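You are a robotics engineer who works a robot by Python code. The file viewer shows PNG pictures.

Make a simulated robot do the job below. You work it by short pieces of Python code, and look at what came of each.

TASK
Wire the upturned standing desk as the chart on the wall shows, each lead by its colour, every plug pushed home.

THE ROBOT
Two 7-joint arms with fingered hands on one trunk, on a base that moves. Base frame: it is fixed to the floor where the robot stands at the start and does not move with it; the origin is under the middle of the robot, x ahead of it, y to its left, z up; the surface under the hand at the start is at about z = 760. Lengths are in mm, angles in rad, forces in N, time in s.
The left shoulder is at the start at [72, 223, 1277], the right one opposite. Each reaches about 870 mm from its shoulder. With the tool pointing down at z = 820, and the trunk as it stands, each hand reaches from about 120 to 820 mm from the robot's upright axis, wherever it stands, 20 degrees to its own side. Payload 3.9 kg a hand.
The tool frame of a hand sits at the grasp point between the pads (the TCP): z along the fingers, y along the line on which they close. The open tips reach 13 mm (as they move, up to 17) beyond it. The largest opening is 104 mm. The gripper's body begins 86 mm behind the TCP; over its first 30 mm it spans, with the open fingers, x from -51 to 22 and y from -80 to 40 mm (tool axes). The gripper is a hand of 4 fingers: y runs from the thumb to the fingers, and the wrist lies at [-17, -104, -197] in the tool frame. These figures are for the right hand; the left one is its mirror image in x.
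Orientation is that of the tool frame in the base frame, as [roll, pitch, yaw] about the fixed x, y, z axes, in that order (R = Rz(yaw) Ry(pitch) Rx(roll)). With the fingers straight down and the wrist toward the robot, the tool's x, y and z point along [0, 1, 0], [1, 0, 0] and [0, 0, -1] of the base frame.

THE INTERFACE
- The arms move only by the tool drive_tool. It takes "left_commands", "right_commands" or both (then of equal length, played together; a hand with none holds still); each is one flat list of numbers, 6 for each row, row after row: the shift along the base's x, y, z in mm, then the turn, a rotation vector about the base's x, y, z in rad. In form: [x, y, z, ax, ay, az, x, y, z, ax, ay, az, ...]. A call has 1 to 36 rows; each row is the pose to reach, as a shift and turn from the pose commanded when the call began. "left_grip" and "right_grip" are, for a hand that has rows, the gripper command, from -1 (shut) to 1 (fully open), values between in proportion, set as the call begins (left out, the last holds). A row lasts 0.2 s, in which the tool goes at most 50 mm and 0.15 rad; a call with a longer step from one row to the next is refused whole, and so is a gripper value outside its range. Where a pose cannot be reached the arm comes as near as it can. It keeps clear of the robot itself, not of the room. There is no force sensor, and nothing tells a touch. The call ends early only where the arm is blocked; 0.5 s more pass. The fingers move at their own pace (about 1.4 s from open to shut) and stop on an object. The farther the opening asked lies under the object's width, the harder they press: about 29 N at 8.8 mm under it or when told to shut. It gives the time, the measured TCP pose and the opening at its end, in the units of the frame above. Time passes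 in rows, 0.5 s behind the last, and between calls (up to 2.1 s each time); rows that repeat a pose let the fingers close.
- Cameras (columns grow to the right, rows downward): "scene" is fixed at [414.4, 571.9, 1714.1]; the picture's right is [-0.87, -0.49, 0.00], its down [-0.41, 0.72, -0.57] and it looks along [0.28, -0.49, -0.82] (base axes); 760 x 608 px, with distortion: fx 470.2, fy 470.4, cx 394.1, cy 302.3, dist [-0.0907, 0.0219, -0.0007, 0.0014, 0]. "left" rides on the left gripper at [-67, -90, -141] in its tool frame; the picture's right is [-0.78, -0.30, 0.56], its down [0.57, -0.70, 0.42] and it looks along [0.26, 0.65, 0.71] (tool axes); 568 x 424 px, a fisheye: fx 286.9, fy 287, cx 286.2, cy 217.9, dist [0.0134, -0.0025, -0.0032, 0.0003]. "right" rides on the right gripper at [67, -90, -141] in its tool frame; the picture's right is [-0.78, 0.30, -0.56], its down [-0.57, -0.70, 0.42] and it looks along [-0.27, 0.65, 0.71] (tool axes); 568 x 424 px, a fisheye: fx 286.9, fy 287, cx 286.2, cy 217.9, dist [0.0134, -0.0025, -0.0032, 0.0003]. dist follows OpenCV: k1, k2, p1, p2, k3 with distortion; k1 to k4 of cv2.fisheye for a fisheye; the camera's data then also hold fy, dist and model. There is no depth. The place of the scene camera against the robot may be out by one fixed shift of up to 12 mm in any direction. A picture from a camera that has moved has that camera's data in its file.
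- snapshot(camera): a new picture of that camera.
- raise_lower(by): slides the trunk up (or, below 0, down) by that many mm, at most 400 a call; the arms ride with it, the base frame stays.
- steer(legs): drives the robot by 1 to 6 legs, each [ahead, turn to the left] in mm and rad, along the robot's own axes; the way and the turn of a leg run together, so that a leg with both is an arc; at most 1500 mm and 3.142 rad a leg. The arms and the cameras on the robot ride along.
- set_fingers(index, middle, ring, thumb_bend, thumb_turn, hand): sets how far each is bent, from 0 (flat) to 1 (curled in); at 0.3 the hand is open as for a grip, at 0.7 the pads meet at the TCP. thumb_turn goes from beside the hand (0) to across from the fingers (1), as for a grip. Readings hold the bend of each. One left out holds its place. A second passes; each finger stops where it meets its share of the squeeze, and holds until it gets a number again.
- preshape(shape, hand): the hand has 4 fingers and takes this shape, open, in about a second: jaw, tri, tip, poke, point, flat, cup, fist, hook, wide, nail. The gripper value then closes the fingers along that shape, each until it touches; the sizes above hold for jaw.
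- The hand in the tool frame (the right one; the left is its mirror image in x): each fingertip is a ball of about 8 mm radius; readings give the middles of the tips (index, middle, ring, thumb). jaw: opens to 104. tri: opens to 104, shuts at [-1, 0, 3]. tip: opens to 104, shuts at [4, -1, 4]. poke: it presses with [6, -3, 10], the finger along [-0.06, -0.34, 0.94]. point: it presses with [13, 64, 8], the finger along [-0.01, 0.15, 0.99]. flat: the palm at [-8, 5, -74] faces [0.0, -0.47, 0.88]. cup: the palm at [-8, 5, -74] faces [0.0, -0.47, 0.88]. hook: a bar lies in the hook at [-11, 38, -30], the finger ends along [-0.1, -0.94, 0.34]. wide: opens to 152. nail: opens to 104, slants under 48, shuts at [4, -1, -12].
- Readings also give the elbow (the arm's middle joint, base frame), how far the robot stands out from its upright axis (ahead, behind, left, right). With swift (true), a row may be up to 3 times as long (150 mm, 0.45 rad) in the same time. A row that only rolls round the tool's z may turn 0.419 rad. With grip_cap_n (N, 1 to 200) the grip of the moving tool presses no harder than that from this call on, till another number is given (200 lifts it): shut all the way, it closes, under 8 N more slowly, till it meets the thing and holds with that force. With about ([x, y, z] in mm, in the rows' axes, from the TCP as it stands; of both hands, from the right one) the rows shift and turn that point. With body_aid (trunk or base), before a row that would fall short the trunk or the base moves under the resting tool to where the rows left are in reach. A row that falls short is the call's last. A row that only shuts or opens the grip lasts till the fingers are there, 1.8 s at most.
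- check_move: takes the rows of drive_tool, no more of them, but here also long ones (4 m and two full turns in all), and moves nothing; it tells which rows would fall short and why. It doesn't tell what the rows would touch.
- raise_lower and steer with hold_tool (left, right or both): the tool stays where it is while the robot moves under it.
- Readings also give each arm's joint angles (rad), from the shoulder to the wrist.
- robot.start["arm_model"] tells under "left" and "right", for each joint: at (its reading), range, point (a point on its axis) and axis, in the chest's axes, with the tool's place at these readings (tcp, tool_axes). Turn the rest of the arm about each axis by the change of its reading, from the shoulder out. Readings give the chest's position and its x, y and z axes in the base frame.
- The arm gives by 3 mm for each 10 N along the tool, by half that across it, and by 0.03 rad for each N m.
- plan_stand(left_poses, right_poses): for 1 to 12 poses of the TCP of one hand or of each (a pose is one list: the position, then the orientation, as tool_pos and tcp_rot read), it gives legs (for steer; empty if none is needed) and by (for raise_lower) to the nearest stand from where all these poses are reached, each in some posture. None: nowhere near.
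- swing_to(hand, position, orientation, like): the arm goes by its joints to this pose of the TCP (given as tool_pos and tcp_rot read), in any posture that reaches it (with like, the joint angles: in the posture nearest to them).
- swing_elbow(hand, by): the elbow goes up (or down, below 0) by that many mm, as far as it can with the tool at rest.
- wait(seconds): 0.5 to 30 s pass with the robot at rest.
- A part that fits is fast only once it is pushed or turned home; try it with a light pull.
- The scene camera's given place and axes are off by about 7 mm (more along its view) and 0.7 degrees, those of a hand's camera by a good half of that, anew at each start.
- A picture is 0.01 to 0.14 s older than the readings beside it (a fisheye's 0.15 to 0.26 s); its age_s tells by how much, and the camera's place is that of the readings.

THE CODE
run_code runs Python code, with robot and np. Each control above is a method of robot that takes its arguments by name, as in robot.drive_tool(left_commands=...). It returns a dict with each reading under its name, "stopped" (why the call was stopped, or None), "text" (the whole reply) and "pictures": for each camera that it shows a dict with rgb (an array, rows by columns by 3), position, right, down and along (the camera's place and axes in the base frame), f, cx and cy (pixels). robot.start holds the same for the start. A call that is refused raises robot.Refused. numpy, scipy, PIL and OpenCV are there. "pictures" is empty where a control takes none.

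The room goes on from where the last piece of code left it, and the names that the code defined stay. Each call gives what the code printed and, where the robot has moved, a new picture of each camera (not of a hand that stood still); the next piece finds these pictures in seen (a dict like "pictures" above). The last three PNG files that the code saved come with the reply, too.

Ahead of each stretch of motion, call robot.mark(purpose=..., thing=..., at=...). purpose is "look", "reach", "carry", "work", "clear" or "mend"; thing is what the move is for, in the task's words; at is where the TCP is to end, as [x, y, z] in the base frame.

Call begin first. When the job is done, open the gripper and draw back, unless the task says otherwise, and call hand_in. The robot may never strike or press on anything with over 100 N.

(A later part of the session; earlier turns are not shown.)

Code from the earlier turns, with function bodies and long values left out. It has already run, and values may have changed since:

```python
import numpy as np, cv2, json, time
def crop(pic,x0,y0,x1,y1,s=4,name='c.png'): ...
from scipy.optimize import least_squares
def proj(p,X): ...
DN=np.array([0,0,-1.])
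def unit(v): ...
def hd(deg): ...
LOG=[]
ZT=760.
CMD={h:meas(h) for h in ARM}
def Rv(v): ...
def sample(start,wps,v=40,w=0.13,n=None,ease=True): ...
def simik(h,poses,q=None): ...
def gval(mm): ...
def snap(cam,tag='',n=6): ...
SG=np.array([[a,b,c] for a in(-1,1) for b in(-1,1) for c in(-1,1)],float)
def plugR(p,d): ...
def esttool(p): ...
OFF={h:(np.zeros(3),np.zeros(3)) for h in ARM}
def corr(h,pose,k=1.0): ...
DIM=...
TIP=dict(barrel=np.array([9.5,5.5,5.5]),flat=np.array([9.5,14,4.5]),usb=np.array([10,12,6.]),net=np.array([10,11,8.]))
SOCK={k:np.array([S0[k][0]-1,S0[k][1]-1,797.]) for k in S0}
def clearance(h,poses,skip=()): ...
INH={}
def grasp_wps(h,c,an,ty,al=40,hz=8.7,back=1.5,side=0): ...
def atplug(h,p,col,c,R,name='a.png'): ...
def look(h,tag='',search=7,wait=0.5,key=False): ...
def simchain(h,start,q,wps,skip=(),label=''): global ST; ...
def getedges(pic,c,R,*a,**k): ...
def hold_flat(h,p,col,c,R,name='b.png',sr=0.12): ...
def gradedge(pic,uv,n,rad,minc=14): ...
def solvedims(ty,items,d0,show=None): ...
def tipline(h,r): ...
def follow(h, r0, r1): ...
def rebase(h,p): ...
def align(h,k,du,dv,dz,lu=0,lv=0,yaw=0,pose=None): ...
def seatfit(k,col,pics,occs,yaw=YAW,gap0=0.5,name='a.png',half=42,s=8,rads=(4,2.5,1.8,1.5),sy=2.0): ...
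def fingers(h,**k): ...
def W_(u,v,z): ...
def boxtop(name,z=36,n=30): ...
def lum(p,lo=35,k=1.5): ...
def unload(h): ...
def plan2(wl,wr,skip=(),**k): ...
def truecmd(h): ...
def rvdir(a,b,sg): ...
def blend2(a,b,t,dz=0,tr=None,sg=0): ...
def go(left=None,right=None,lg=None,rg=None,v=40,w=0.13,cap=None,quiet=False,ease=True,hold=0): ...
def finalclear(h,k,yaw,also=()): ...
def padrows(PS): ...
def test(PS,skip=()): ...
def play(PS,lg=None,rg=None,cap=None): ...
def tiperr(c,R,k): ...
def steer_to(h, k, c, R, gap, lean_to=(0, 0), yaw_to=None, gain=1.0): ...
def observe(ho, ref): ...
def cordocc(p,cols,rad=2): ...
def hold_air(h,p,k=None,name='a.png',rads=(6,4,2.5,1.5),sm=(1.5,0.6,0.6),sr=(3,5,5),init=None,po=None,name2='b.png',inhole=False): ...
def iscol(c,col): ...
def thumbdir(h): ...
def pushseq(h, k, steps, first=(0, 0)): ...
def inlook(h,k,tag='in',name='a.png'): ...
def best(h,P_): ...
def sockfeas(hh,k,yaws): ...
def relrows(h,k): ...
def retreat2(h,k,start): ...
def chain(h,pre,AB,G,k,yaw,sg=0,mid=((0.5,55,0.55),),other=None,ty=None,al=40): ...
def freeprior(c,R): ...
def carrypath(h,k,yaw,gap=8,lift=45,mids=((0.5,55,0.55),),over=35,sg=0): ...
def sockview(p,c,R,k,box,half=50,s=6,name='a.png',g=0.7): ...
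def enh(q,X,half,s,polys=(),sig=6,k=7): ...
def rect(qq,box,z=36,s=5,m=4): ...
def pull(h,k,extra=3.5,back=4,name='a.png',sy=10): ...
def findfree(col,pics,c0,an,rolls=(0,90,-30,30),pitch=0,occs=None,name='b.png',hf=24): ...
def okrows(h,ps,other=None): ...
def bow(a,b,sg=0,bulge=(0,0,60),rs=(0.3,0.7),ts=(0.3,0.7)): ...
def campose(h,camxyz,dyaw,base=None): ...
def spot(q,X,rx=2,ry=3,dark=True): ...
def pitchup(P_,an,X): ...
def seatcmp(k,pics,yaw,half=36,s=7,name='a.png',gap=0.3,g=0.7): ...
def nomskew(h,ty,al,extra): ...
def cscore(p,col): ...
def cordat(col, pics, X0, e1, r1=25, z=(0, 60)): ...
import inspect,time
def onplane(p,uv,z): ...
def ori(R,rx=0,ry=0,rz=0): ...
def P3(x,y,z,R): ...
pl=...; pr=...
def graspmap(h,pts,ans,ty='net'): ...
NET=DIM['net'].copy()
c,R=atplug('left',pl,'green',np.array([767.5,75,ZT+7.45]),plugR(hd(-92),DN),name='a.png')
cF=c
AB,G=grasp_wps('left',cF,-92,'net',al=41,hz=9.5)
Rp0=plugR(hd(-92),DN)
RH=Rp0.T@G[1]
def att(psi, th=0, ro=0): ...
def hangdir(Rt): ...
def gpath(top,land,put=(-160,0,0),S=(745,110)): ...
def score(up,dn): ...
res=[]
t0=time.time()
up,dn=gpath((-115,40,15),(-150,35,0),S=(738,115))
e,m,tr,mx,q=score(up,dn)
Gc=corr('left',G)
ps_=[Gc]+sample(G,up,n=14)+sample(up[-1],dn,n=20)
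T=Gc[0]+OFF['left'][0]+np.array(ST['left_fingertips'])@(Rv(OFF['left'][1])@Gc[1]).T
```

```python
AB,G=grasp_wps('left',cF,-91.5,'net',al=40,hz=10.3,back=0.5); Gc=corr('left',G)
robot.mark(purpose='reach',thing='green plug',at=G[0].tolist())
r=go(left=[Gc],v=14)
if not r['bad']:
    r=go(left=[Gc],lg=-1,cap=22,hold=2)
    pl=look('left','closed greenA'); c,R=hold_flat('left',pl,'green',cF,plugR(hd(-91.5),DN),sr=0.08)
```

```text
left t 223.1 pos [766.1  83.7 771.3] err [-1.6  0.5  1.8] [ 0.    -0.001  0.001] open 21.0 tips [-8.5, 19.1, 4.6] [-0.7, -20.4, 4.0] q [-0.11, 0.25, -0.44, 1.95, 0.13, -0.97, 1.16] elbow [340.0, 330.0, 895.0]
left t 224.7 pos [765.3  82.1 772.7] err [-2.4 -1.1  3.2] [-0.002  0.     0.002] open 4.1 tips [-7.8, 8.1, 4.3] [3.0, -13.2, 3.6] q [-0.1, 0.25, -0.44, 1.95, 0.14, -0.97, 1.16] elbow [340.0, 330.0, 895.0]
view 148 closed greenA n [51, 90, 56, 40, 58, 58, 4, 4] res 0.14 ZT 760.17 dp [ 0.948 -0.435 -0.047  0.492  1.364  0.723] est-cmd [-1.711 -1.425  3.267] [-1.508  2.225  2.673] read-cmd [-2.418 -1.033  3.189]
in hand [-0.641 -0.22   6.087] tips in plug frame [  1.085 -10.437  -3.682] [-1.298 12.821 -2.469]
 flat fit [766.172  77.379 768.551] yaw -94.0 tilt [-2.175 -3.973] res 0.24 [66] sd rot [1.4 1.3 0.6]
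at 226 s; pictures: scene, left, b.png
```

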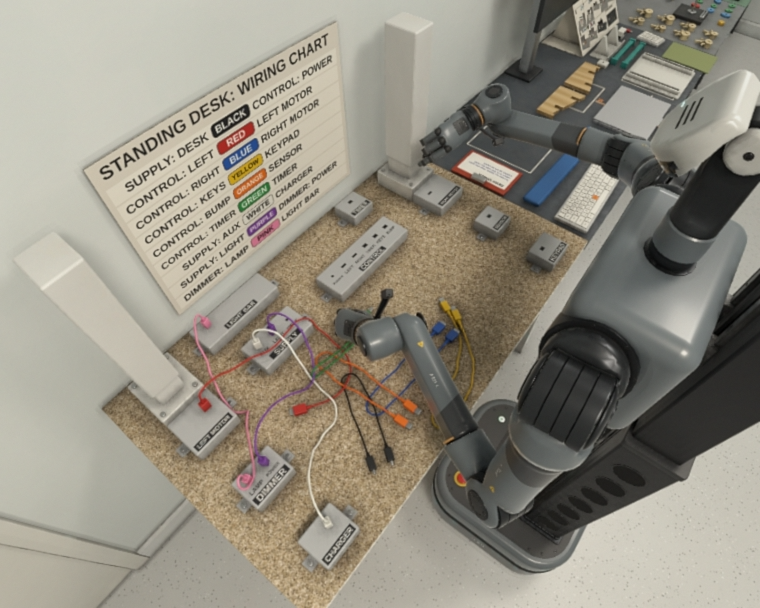

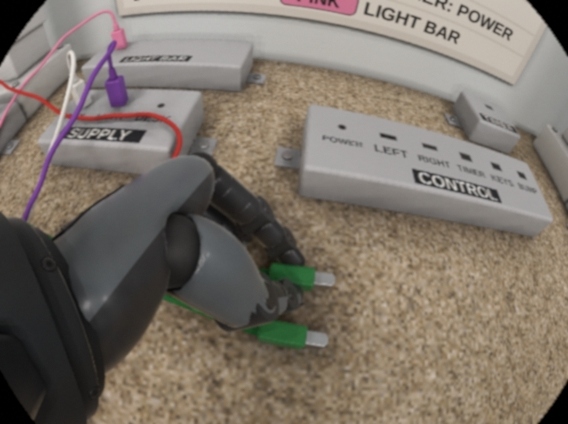

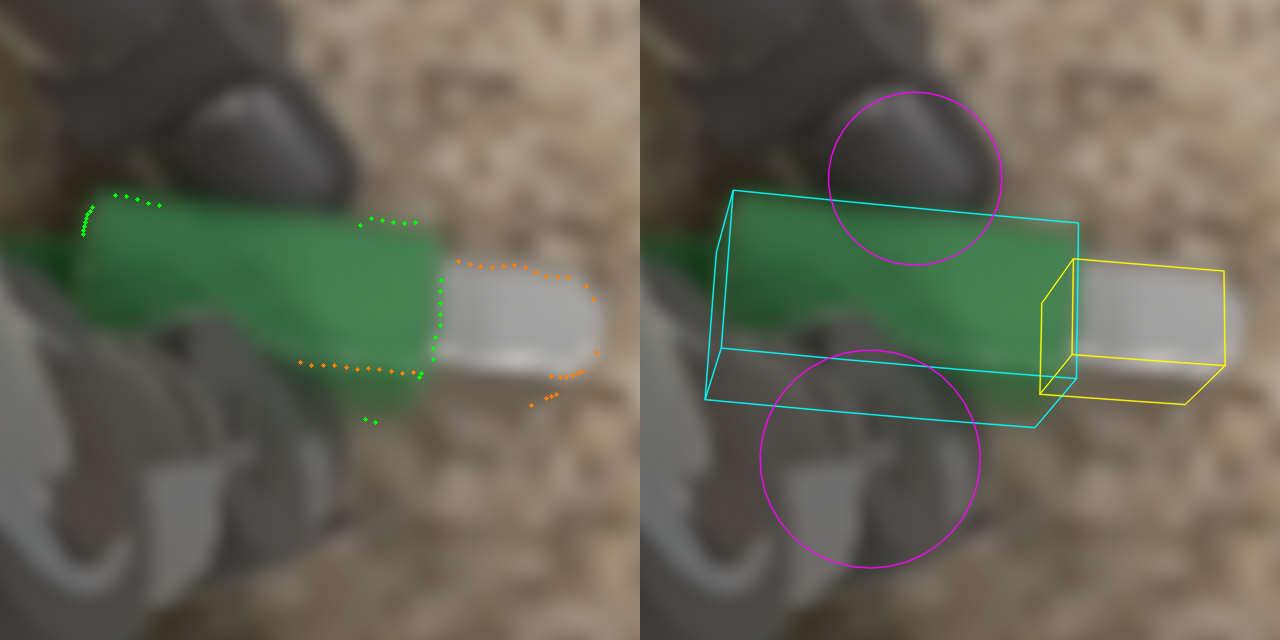

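```python
up,dn=gpath((-115,40,15),(-150,35,0),S=(738,115))
robot.mark(purpose='carry',thing='green lead, off the purple cord',at=up[-1][0].tolist())
PU=sample(CMD['left'],up,v=34); print(len(PU))
n1=[i for i,(p_,_) in enumerate(PU) if p_[2]>1085][0]+1
r=play({'left':PU[:n1]})
ps=snap('scene','lift'); crop(ps,200,250,440,480,5,'a.png')
pr2=observe('right',pr); crop(pr2,130,0,400,190,4,'b.png')
```

```text
21
left t 229.8 pos [ 834.   297.7 1105.1] err [-0.4  1.1 -0.1] [ 0.001 -0.001  0.007] open 3.6 tips [-7.0, 9.1, 4.5] [4.0, -12.2, 3.1] q [0.3, 0.64, 0.46, 1.94, 1.42, -1.53, 0.91] elbow [464.0, 434.0, 978.0]
at 230 s; pictures: scene, left, a.png, b.png
```

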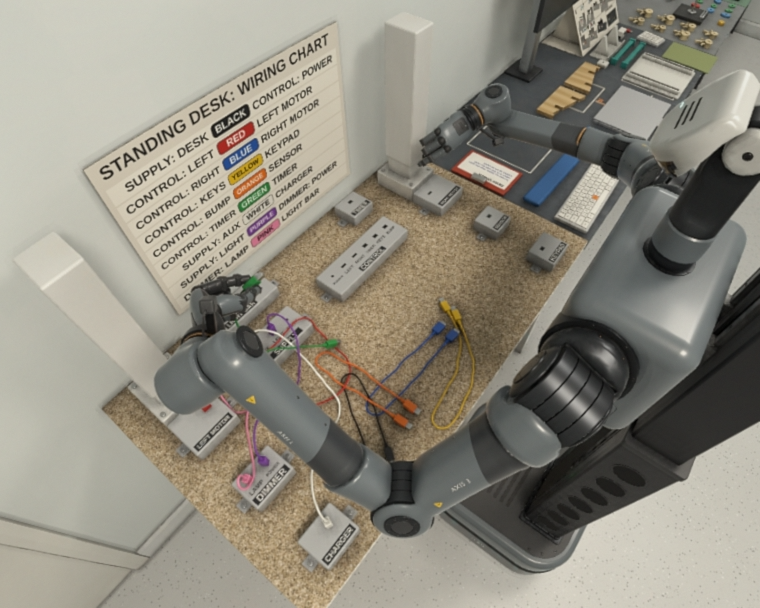

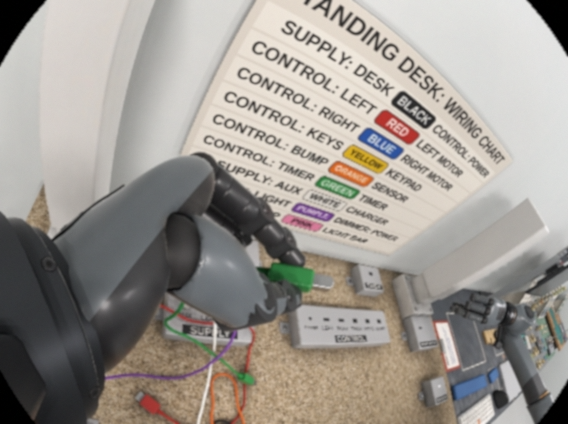

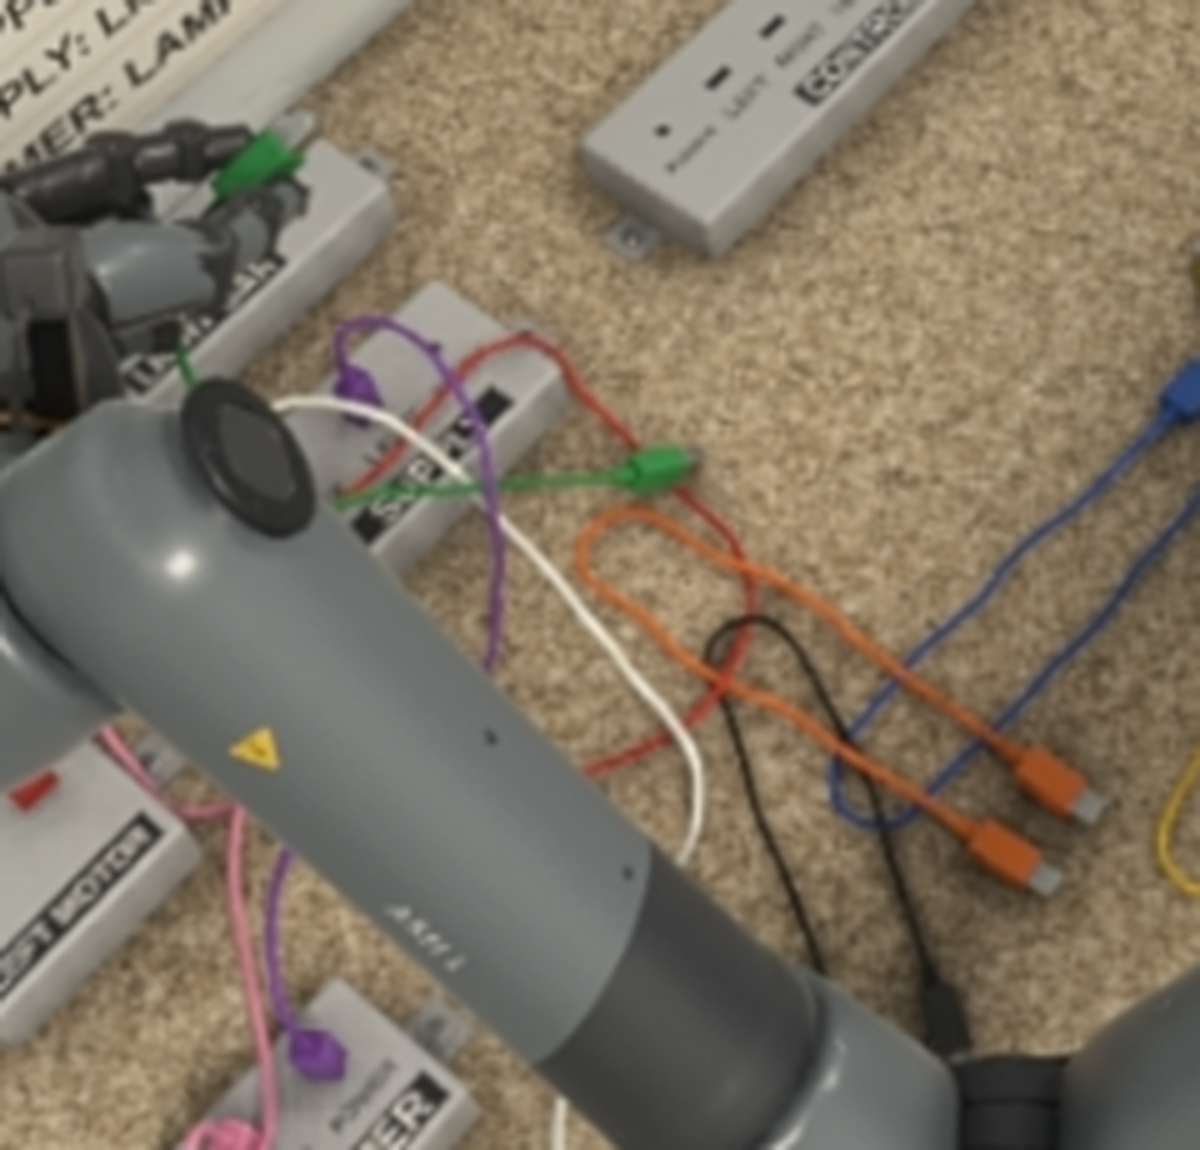

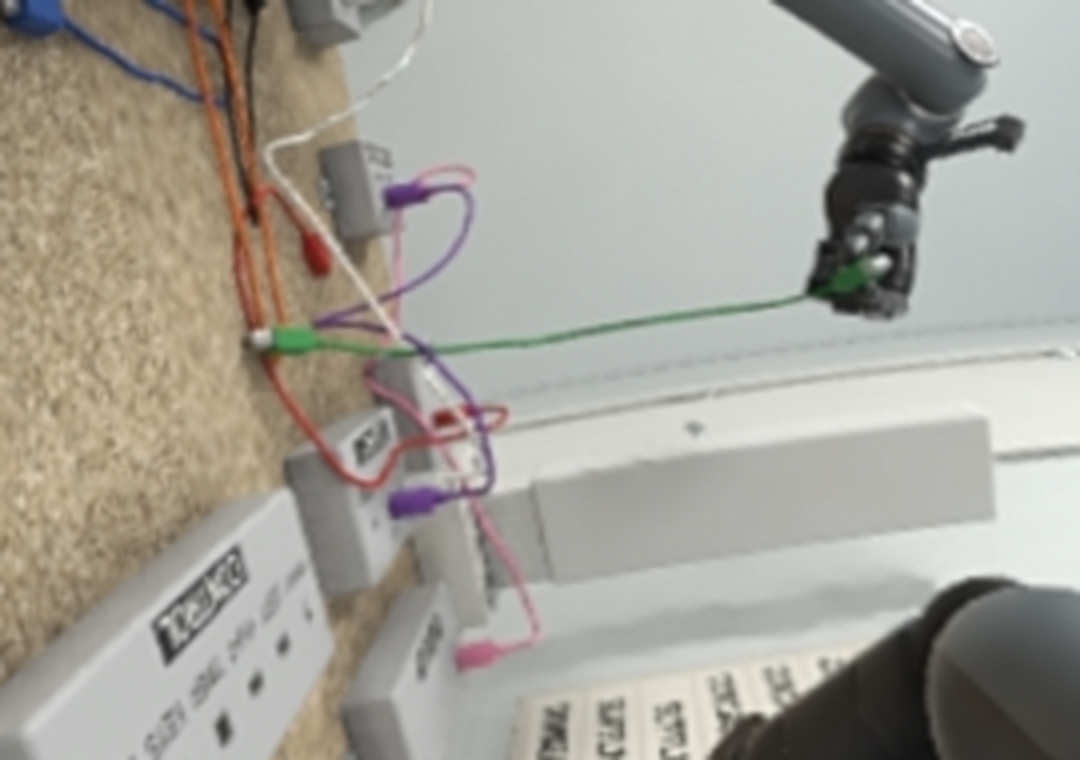

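```python
PU2=sample(CMD['left'],up[2:],v=22)
n2=[i for i,(p_,_) in enumerate(PU2) if p_[2]>1235][0]+1
r=play({'left':PU2[:n2]})
ps=snap('scene','lift'); crop(ps,200,250,440,480,4,'a.png')
pr2=observe('right',pr); crop(pr2,130,0,440,190,4,'b.png')
```

```text
left t 232.4 pos [ 860.1  364.  1249.7] err [-0.2  0.9 -0.3] [-0.006 -0.001  0.   ] open 3.6 tips [-7.0, 9.1, 4.5] [4.0, -12.2, 3.1] q [0.66, 0.83, 0.57, 1.51, 1.68, -1.68, 0.93] elbow [540.0, 449.0, 1065.0]
at 235 s; pictures: scene, left, a.png, b.png
```

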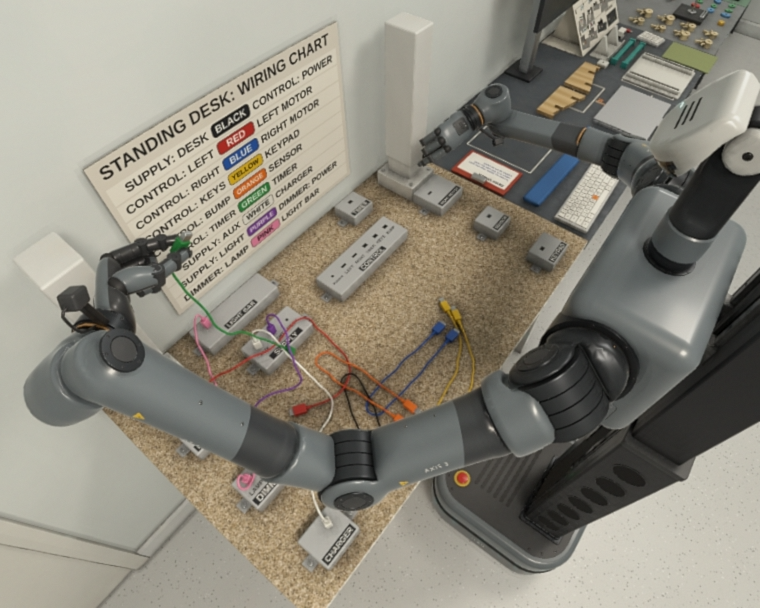

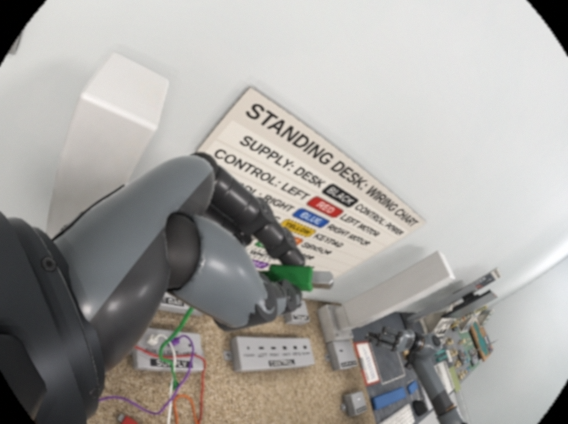

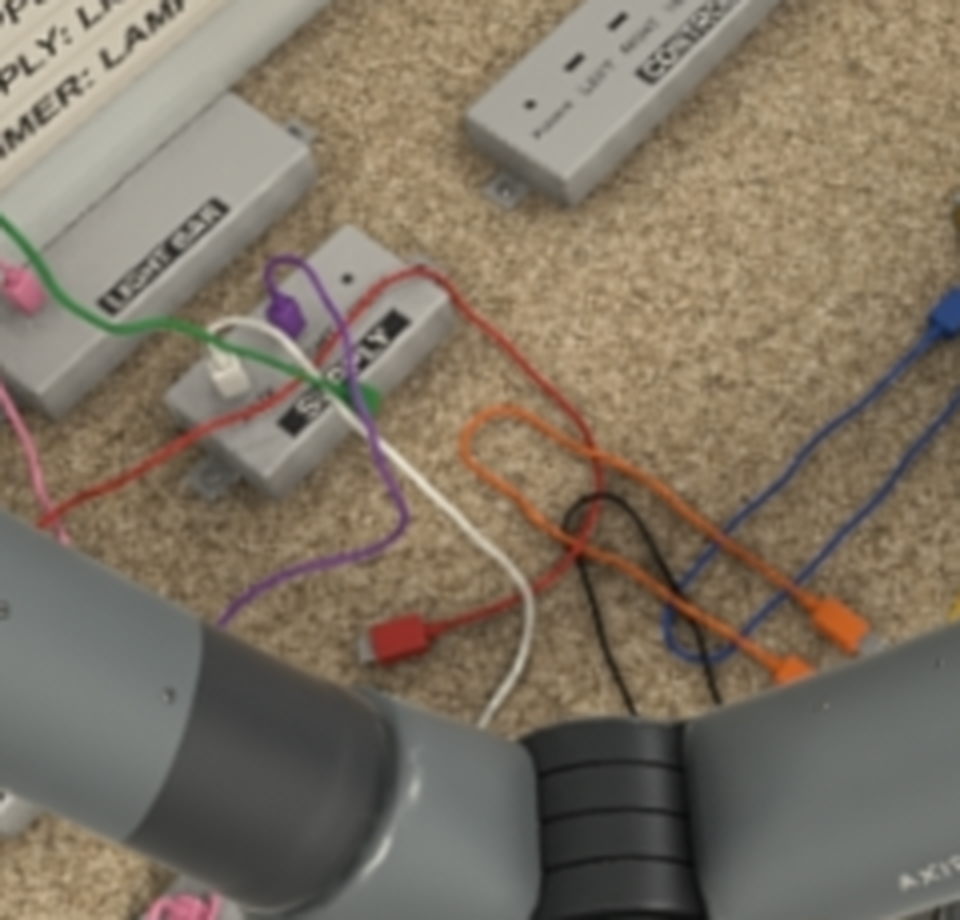

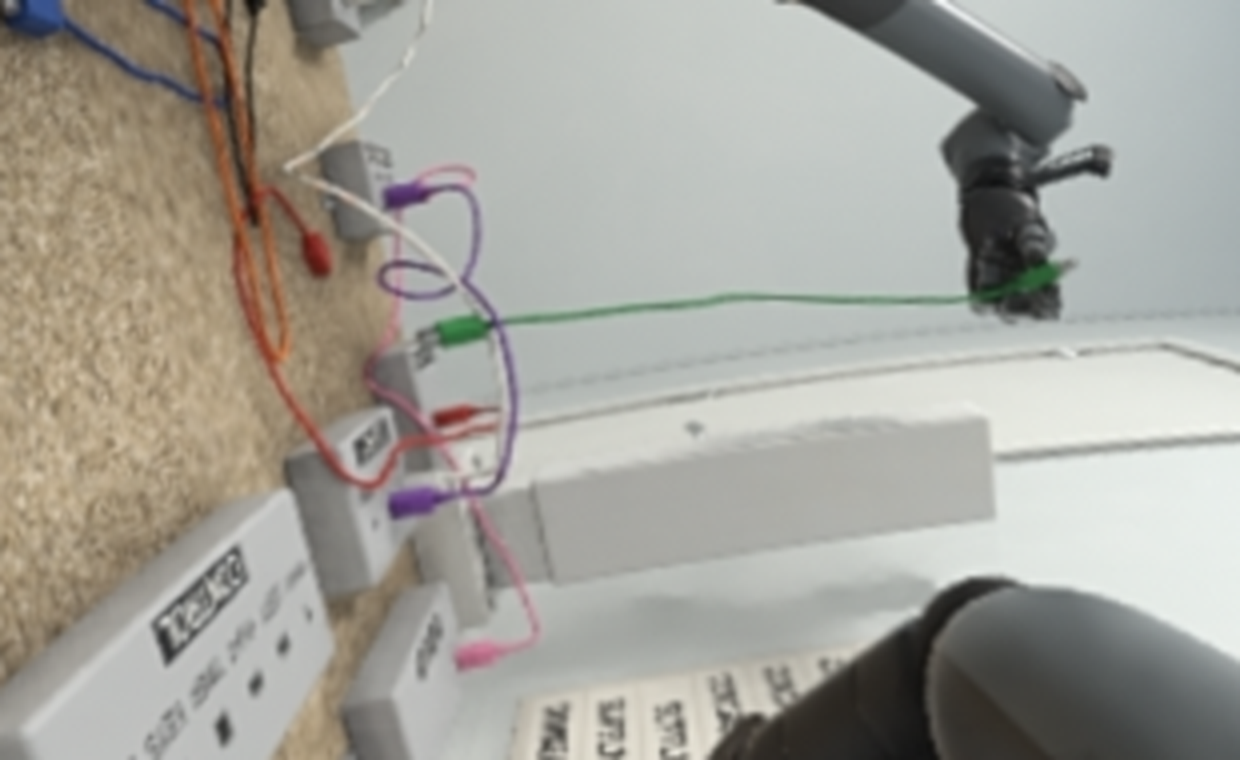

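```python
def tri2(obs,X0):
    s=least_squares(lambda X:np.concatenate([proj(p,X)-np.array(uv) for p,uv in obs]),np.array(X0,float)); return s.x.round(1),np.abs(s.fun).max().round(2)
psb=dict(ps)
for kk in ('position','right','down','along'): psb[kk]=LOG[143][kk]
print(LOG[143]['position'],ps['position'])
print('S',tri2([(psb,(290,349)),(pr2,(245.5,82.5))],[830,250,830]))
for col in ('white','purple'):
    for x in (800,830,860,880,900):
        try: print(col,x,cordat(col,[psb,pr2],(x,255),np.array([0,1.,0]),r1=45,z=(20,150)))
        except Exception as e: print(col,e); break
print(SOCK['s_aux'],SOCK['s_light'])
```

```text
[ 409.899  568.754 1715.731] [ 409.899  568.754 1715.731]
S (array([823.8, 271.8, 860.5]), np.float64(0.31))
white 800 (array([800.   , 231.97 , 908.384]), 0.5698927044868469)
white 830 (array([830.   , 216.785, 856.538]), 0.5493882298469543)
white 860 (array([860.   , 275.428, 896.221]), 0.6516381502151489)
white 880 (array([880.   , 249.735, 879.752]), 0.5665578842163086)
white 900 (array([900.   , 244.916, 843.357]), 0.5467281937599182)
purple 800 (array([800.   , 291.178, 847.257]), 0.2537583112716675)
purple 830 (array([830.   , 266.106, 883.678]), 0.3019690215587616)
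purple 860 (array([860.   , 244.607, 885.6  ]), 0.28218600153923035)
purple 880 (array([880.   , 258.293, 880.597]), 0.48237672448158264)
purple 900 (array([900.   , 215.133, 811.341]), 0.45193013548851013)
[920.766 280.307 796.126] [914.948 235.753 796.154]
at 235 s; pictures: none, as the robot has not moved
```

```python
Rt_=att(-125,38,10)
W=[(np.array([872,290,1246.]),blend2(CMD['left'],(CMD['left'][0],Rt_),0.4)[1]),P3(878,238,1258,Rt_),P3(876,230,1338,Rt_)]
ps_=sample(CMD['left'],W,v=20); print(len(ps_),okrows('left',ps_)); clearance('left',ps_)
if okrows('left',ps_)[0]:
    robot.mark(purpose='carry',thing='green lead, out between the white and purple cords',at=W[-1][0].tolist())
    r=play({'left':ps_})
    ps=snap('scene','lift'); crop(ps,200,250,440,480,4,'a.png')
    pr2=observe('right',pr); crop(pr2,130,0,460,190,4,'b.png')
```

```text
12 (True, 'every row is in reach\nleft')
 clear: [('ringK', (82.8, 'Lcol', 1)), ('palm', (91.6, 'Lcol', 3)), ('flange', (99.8, 'Lcol', 6)), ('ringPIP', (100.6, 'Lcol', 0)), ('palm2', (104.3, 'Lcol', 5))]
 ik: maxerr 0.0 0.000 minmargin 0.37 qend [ 1.02   0.946  0.113  1.323  1.948 -1.56   0.989] elbow [ 587.  436. 1153.]
left t 240.7 pos [ 876.3  230.2 1338. ] err [0.3 0.2 0. ] [0.002 0.003 0.005] open 3.6 tips [-7.0, 9.1, 4.5] [4.0, -12.2, 3.1] q [1.05, 0.76, 0.31, 1.34, 1.72, -1.71, 1.04] elbow [608.0, 396.0, 1134.0]
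at 243 s; pictures: scene, left, a.png, b.png
```

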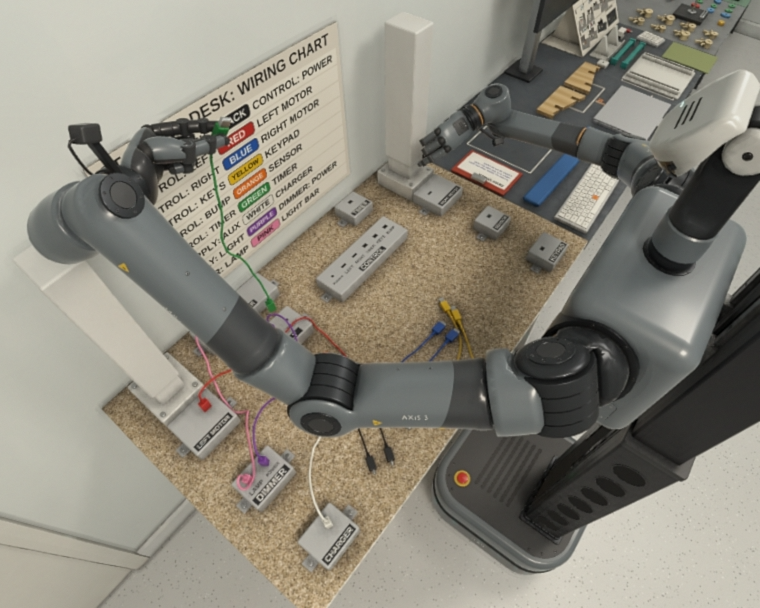

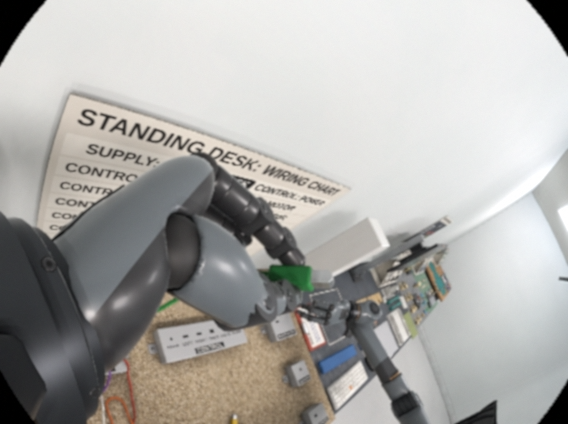

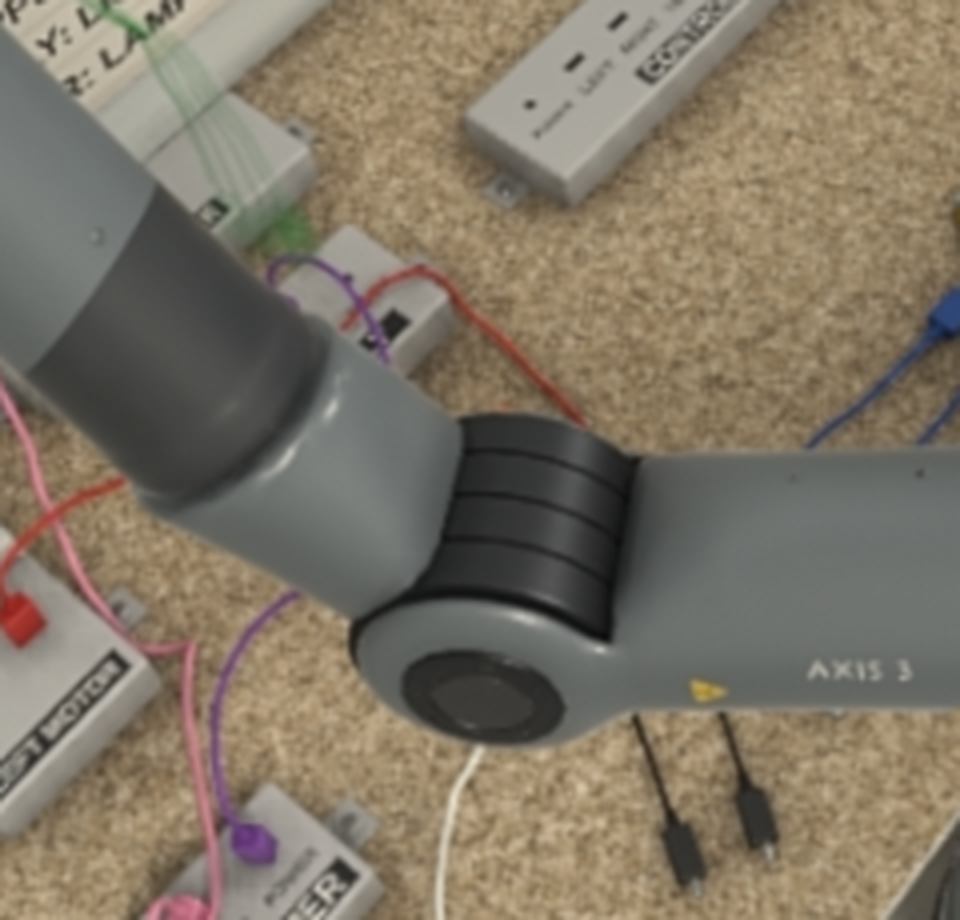

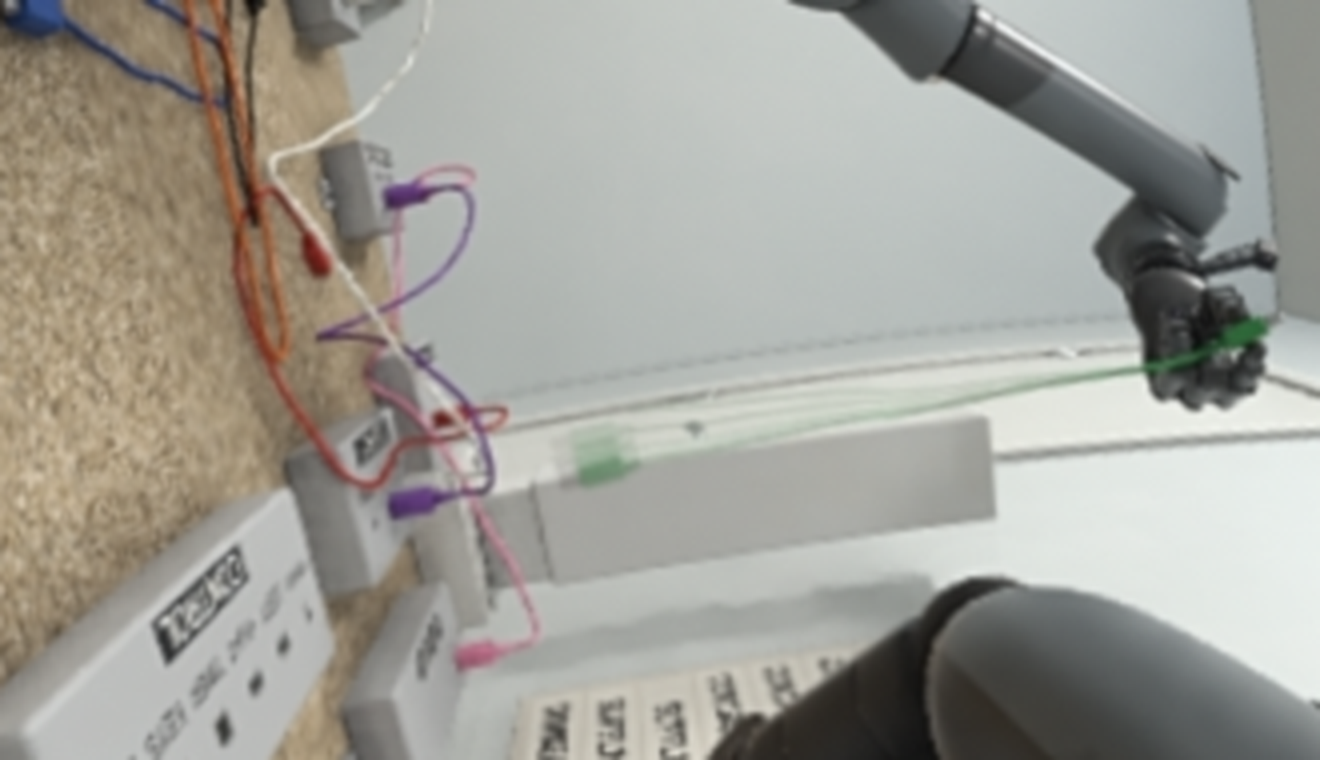

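```python
Rl=att(-150,35,0); Rput=att(-155,-6,-20)
Xp=np.array([703,-205,ZT+14.0]); Pt=(Xp-Rput@INH['left'][0],Rput); Ld=P3(722,108,1240,Rl)
W=[(np.array([815,165,1325.]),blend2(CMD['left'],Ld,0.45)[1]),Ld,(np.array([728,72,1165.]),blend2(Ld,Pt,0.1)[1]),(np.array([750,-10,1065.]),blend2(Ld,Pt,0.3)[1]),(np.array([765,-105,950.]),blend2(Ld,Pt,0.55)[1]),(np.array([738,-180,845.]),blend2(Ld,Pt,0.85)[1]),Pt]
PD=sample(CMD['left'],W,v=28); print(len(PD),Pt[0]); test({'left':PD})
for i,(k,(p_,R_)) in enumerate(zip(simik('left',PD),PD)):
    if i%3==0: print(i,p_.round(),k[0].round(2),round(k[3],2),k[4].round())
T=Pt[0]+np.array([[-8.5,21,4.6],[-0.7,-22,4]])@Pt[1].T; print(T-[0,0,ZT])
```

```text
30 [ 707.169 -204.335  778.605]
left
 clear: [('idxDIP', (9.1, 'desk', 29)), ('ringK', (10.3, 'control', 29)), ('ringPIP', (12.3, 'desk', 29)), ('midPIP', (17.2, 'desk', 29)), ('idxPIP', (18.5, 'desk', 29))]
 ik: maxerr 0.0 0.000 minmargin 0.31 qend [ 1.103  0.063 -1.232  1.05   1.316 -1.052  0.7  ] elbow [ 594.  179. 1055.]
  30 rows; every row is in reach
0 [ 865.  218. 1336.] [ 1.04  0.79  0.26  1.37  1.79 -1.7   1.04] 0.31 [ 604.  403. 1134.]
3 [ 808.  161. 1318.] [ 0.99  0.81  0.13  1.5   2.   -1.69  1.07] 0.32 [ 598.  410. 1127.]
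6 [ 752.  126. 1267.] [ 0.87  0.82  0.05  1.68  2.14 -1.67  1.04] 0.34 [ 582.  420. 1099.]
9 [ 725.   90. 1203.] [ 0.79  0.81 -0.08  1.78  2.14 -1.62  0.95] 0.39 [ 572.  421. 1078.]
12 [ 735.   46. 1134.] [ 0.8   0.77 -0.26  1.78  2.01 -1.53  0.84] 0.47 [ 577.  408. 1070.]
15 [ 749.   -6. 1070.] [ 0.87  0.69 -0.47  1.69  1.87 -1.45  0.75] 0.56 [ 592.  379. 1069.]
18 [ 758.  -58. 1006.] [ 0.94  0.58 -0.65  1.57  1.73 -1.36  0.69] 0.65 [ 606.  341. 1068.]
21 [ 763. -111.  942.] [ 1.02  0.44 -0.82  1.4   1.61 -1.28  0.64] 0.73 [ 616.  291. 1068.]
24 [ 746. -158.  876.] [ 1.08  0.29 -1.    1.27  1.47 -1.18  0.65] 0.69 [ 615.  243. 1066.]
27 [ 720. -194.  806.] [ 1.1   0.13 -1.16  1.11  1.35 -1.09  0.68] 0.53 [ 602.  196. 1059.]
[[ 713.848 -224.178    8.637]
 [ 690.314 -191.528   25.675]]
at 246 s; pictures: scene
```

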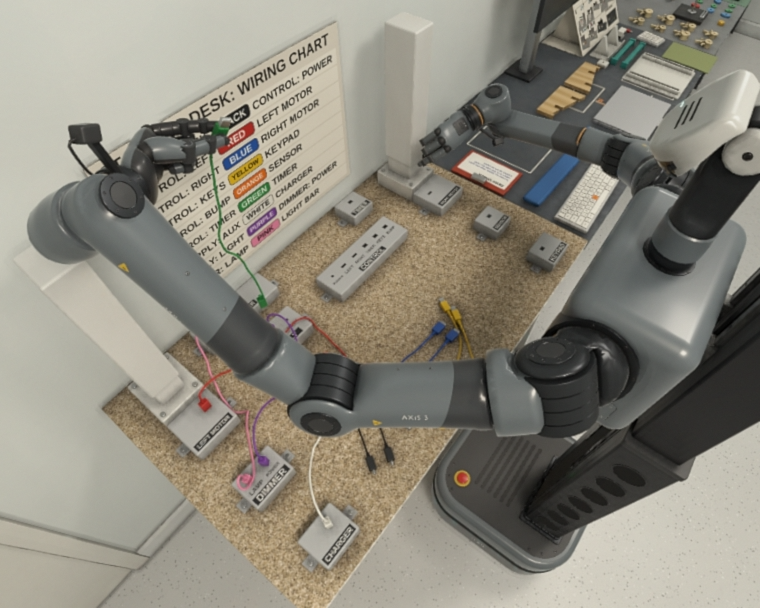

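```python
W[-1]=(Pt[0]+[0,0,7],Pt[1])
PD=sample(CMD['left'],W,v=28)
robot.mark(purpose='carry',thing='green lead, laid out free on the desk',at=Pt[0].tolist())
r=play({'left':PD})
pl=look('left','lay green'); ps=snap('scene','lay'); crop(ps,290,230,520,420,5,'a.png')
pr2=observe('right',pr); crop(pr2,0,0,280,210,4,'b.png')
```

```text
left t 252.4 pos [ 707.2 -204.3  784.3] err [ 0.   0.  -1.3] [ 0.001 -0.002  0.005] open 3.2 tips [-8.0, 9.3, 4.7] [-0.3, -13.0, 2.8] q [0.98, -0.0, -1.03, 1.05, 1.1, -1.18, 0.66] elbow [574.0, 174.0, 1028.0]
view 155 lay green n [92, 97, 116, 56, 13, 11] res 0.14 ZT 760.13 dp [-0.004  0.77   1.305  0.597  0.408  1.595] est-cmd [-0.906  0.961  0.031] [ 1.566 -0.716  6.885] read-cmd [ 0.031  0.135 -1.205]
at 253 s; pictures: scene, left, a.png, b.png
```

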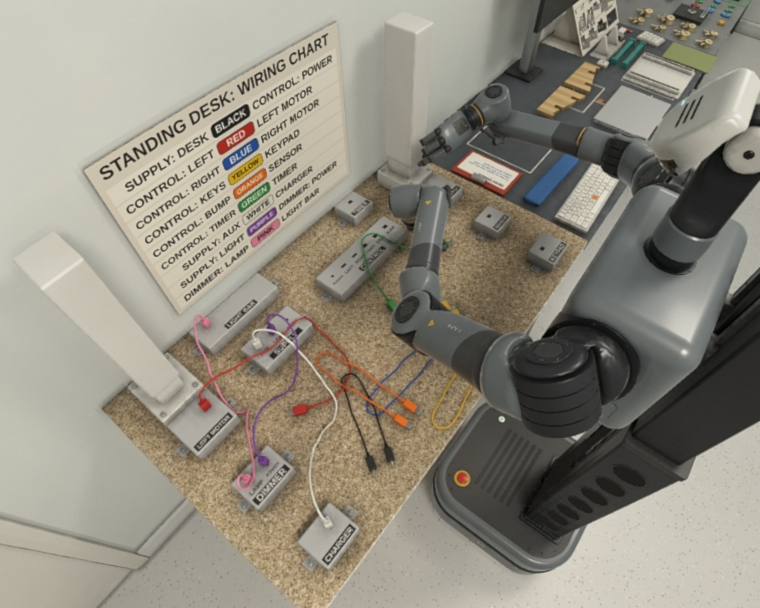

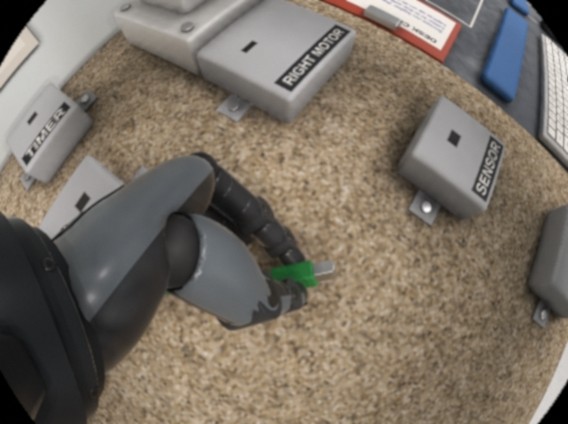

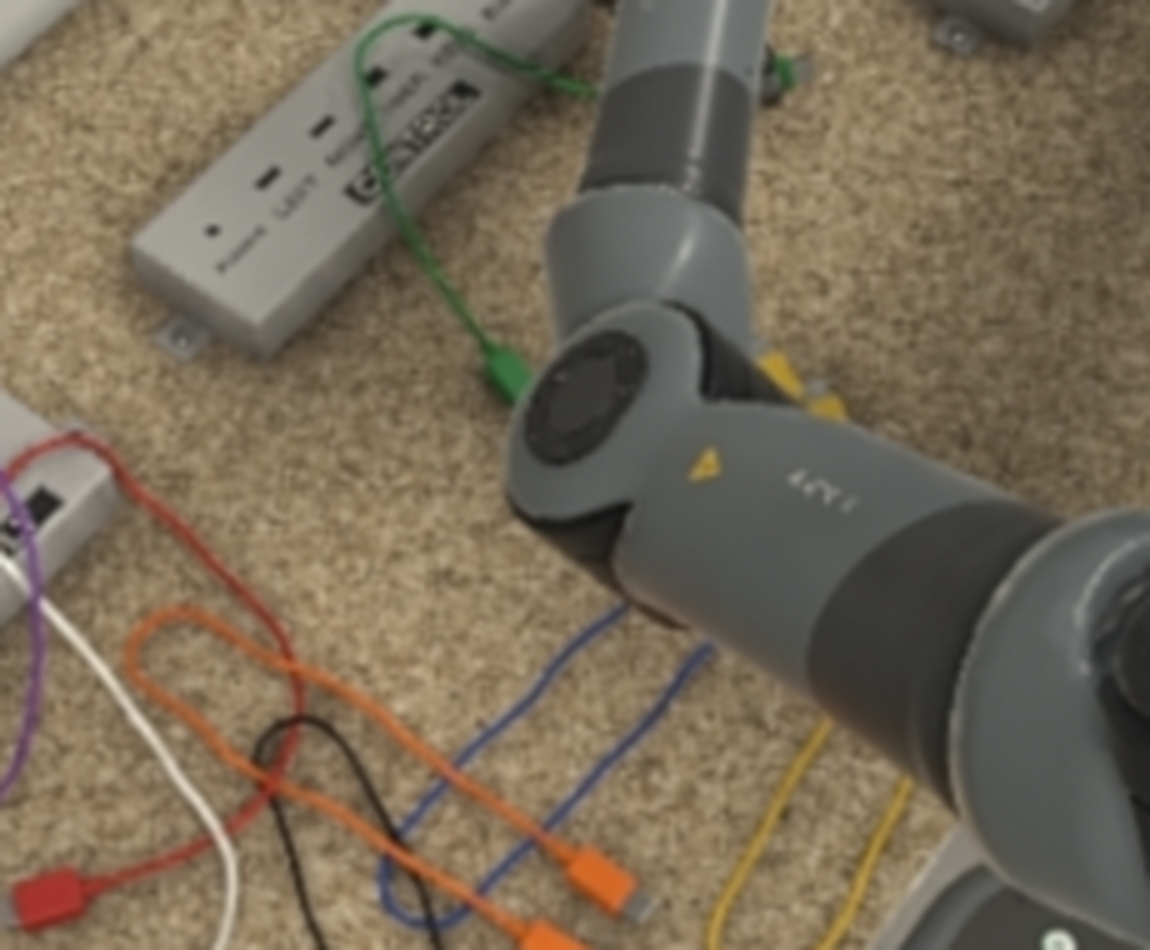

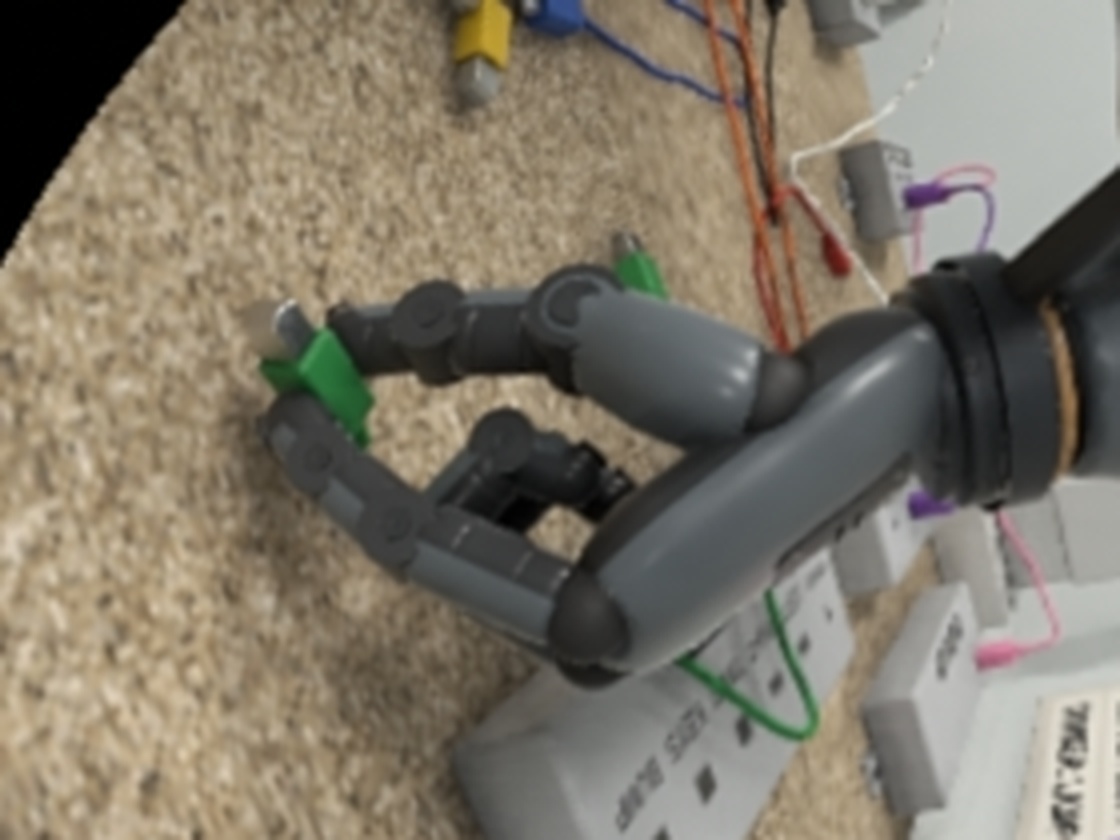

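```python
c,R=hold_air('left',pl,None,sr=(12,12,15),sm=(2.5,1.5,1.5),po=pr2,init=None,rads=(8,5,3,2,1.5))
print(c-[0,0,ZT],R.round(2),'lowest',(c+(SG*DIM['net']/2)@R.T)[:,2].min()-ZT)
t,Rt=esttool(pl); print(t+np.array(ST['left_fingertips'])@Rt.T-[0,0,ZT])
```

```text
own res 0.14 [48] turn in hand [ 15.    4.6 -16.5] slip [0.7  0.46 0.08] sd tip [0.4  0.47 1.63] sd rot [1.  3.4 0.7]
 two res 0.49 [43, 35] turn in hand [ -2.9  14.6 -13.2] slip [ 0.01 -0.62  0.85] sd tip [0.15 0.15 0.29] sd rot [1.1 1.  0.4]
[ 700.852 -205.122   22.604] [[-0.77 -0.59 -0.25]
 [-0.63  0.74  0.21]
 [ 0.07  0.32 -0.94]] lowest 12.574798091941148
[[ 705.714 -215.618   20.775]
 [ 745.287 -190.069   67.738]
 [ 756.612 -173.799   66.127]
 [ 696.608 -194.581   28.996]]
at 253 s; pictures: a.png
```

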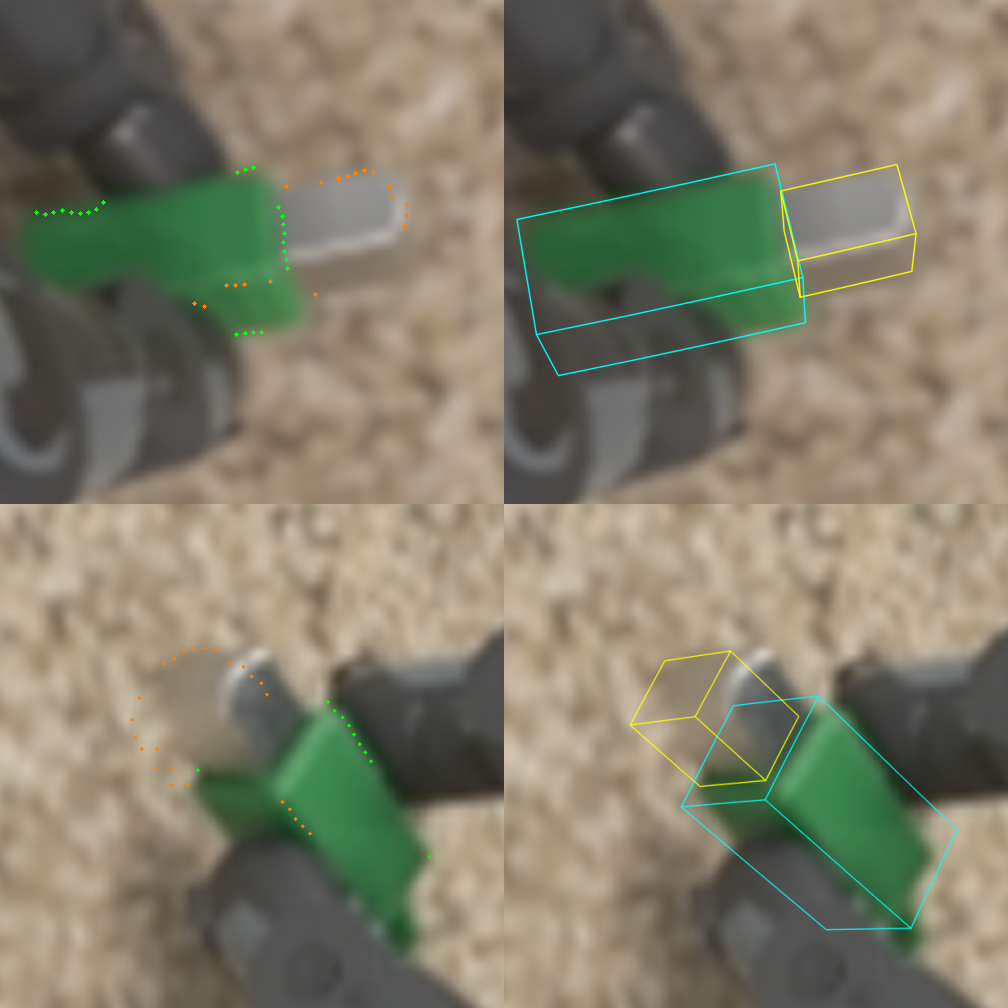

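```python
P1=(CMD['left'][0]+[0,0,-8],CMD['left'][1])
r=go(left=[P1],v=10)
robot.mark(purpose='clear',thing='green plug, set down to take it by its narrow sides',at=P1[0].tolist())
r=go(left=[P1],lg=gval(28),hold=1)
pl=look('left','put green'); pr2=observe('right',pr); crop(pr2,0,0,280,210,4,'b.png'); crop(pl,230,210,370,330,7,'a.png')
```

```text
left t 253.7 pos [ 705.9 -202.6  775.9] err [-1.3  1.7 -1.7] [0.    0.    0.005] open 3.0 tips [-8.0, 9.3, 4.7] [2.1, -12.5, 3.0] q [0.97, -0.01, -1.04, 1.03, 1.1, -1.17, 0.65] elbow [571.0, 172.0, 1028.0]
left t 255.6 pos [ 706.4 -204.2  778.1] err [-0.8  0.1  0.5] [-0.001 -0.002  0.005] open 27.8 tips [-8.9, 20.0, 4.0] [-0.4, -23.6, 2.9] q [0.97, -0.01, -1.03, 1.03, 1.1, -1.17, 0.65] elbow [571.0, 172.0, 1028.0]
view 158 put green n [91, 95, 112, 55, 6] res 0.14 ZT 760.12 dp [ 0.393  1.229  0.352  0.151 -0.71   1.818] est-cmd [-1.255  1.333  1.54 ] [-0.837 -1.201  5.999] read-cmd [-0.769  0.135  0.695]
at 256 s; pictures: scene, left, b.png, a.png
```

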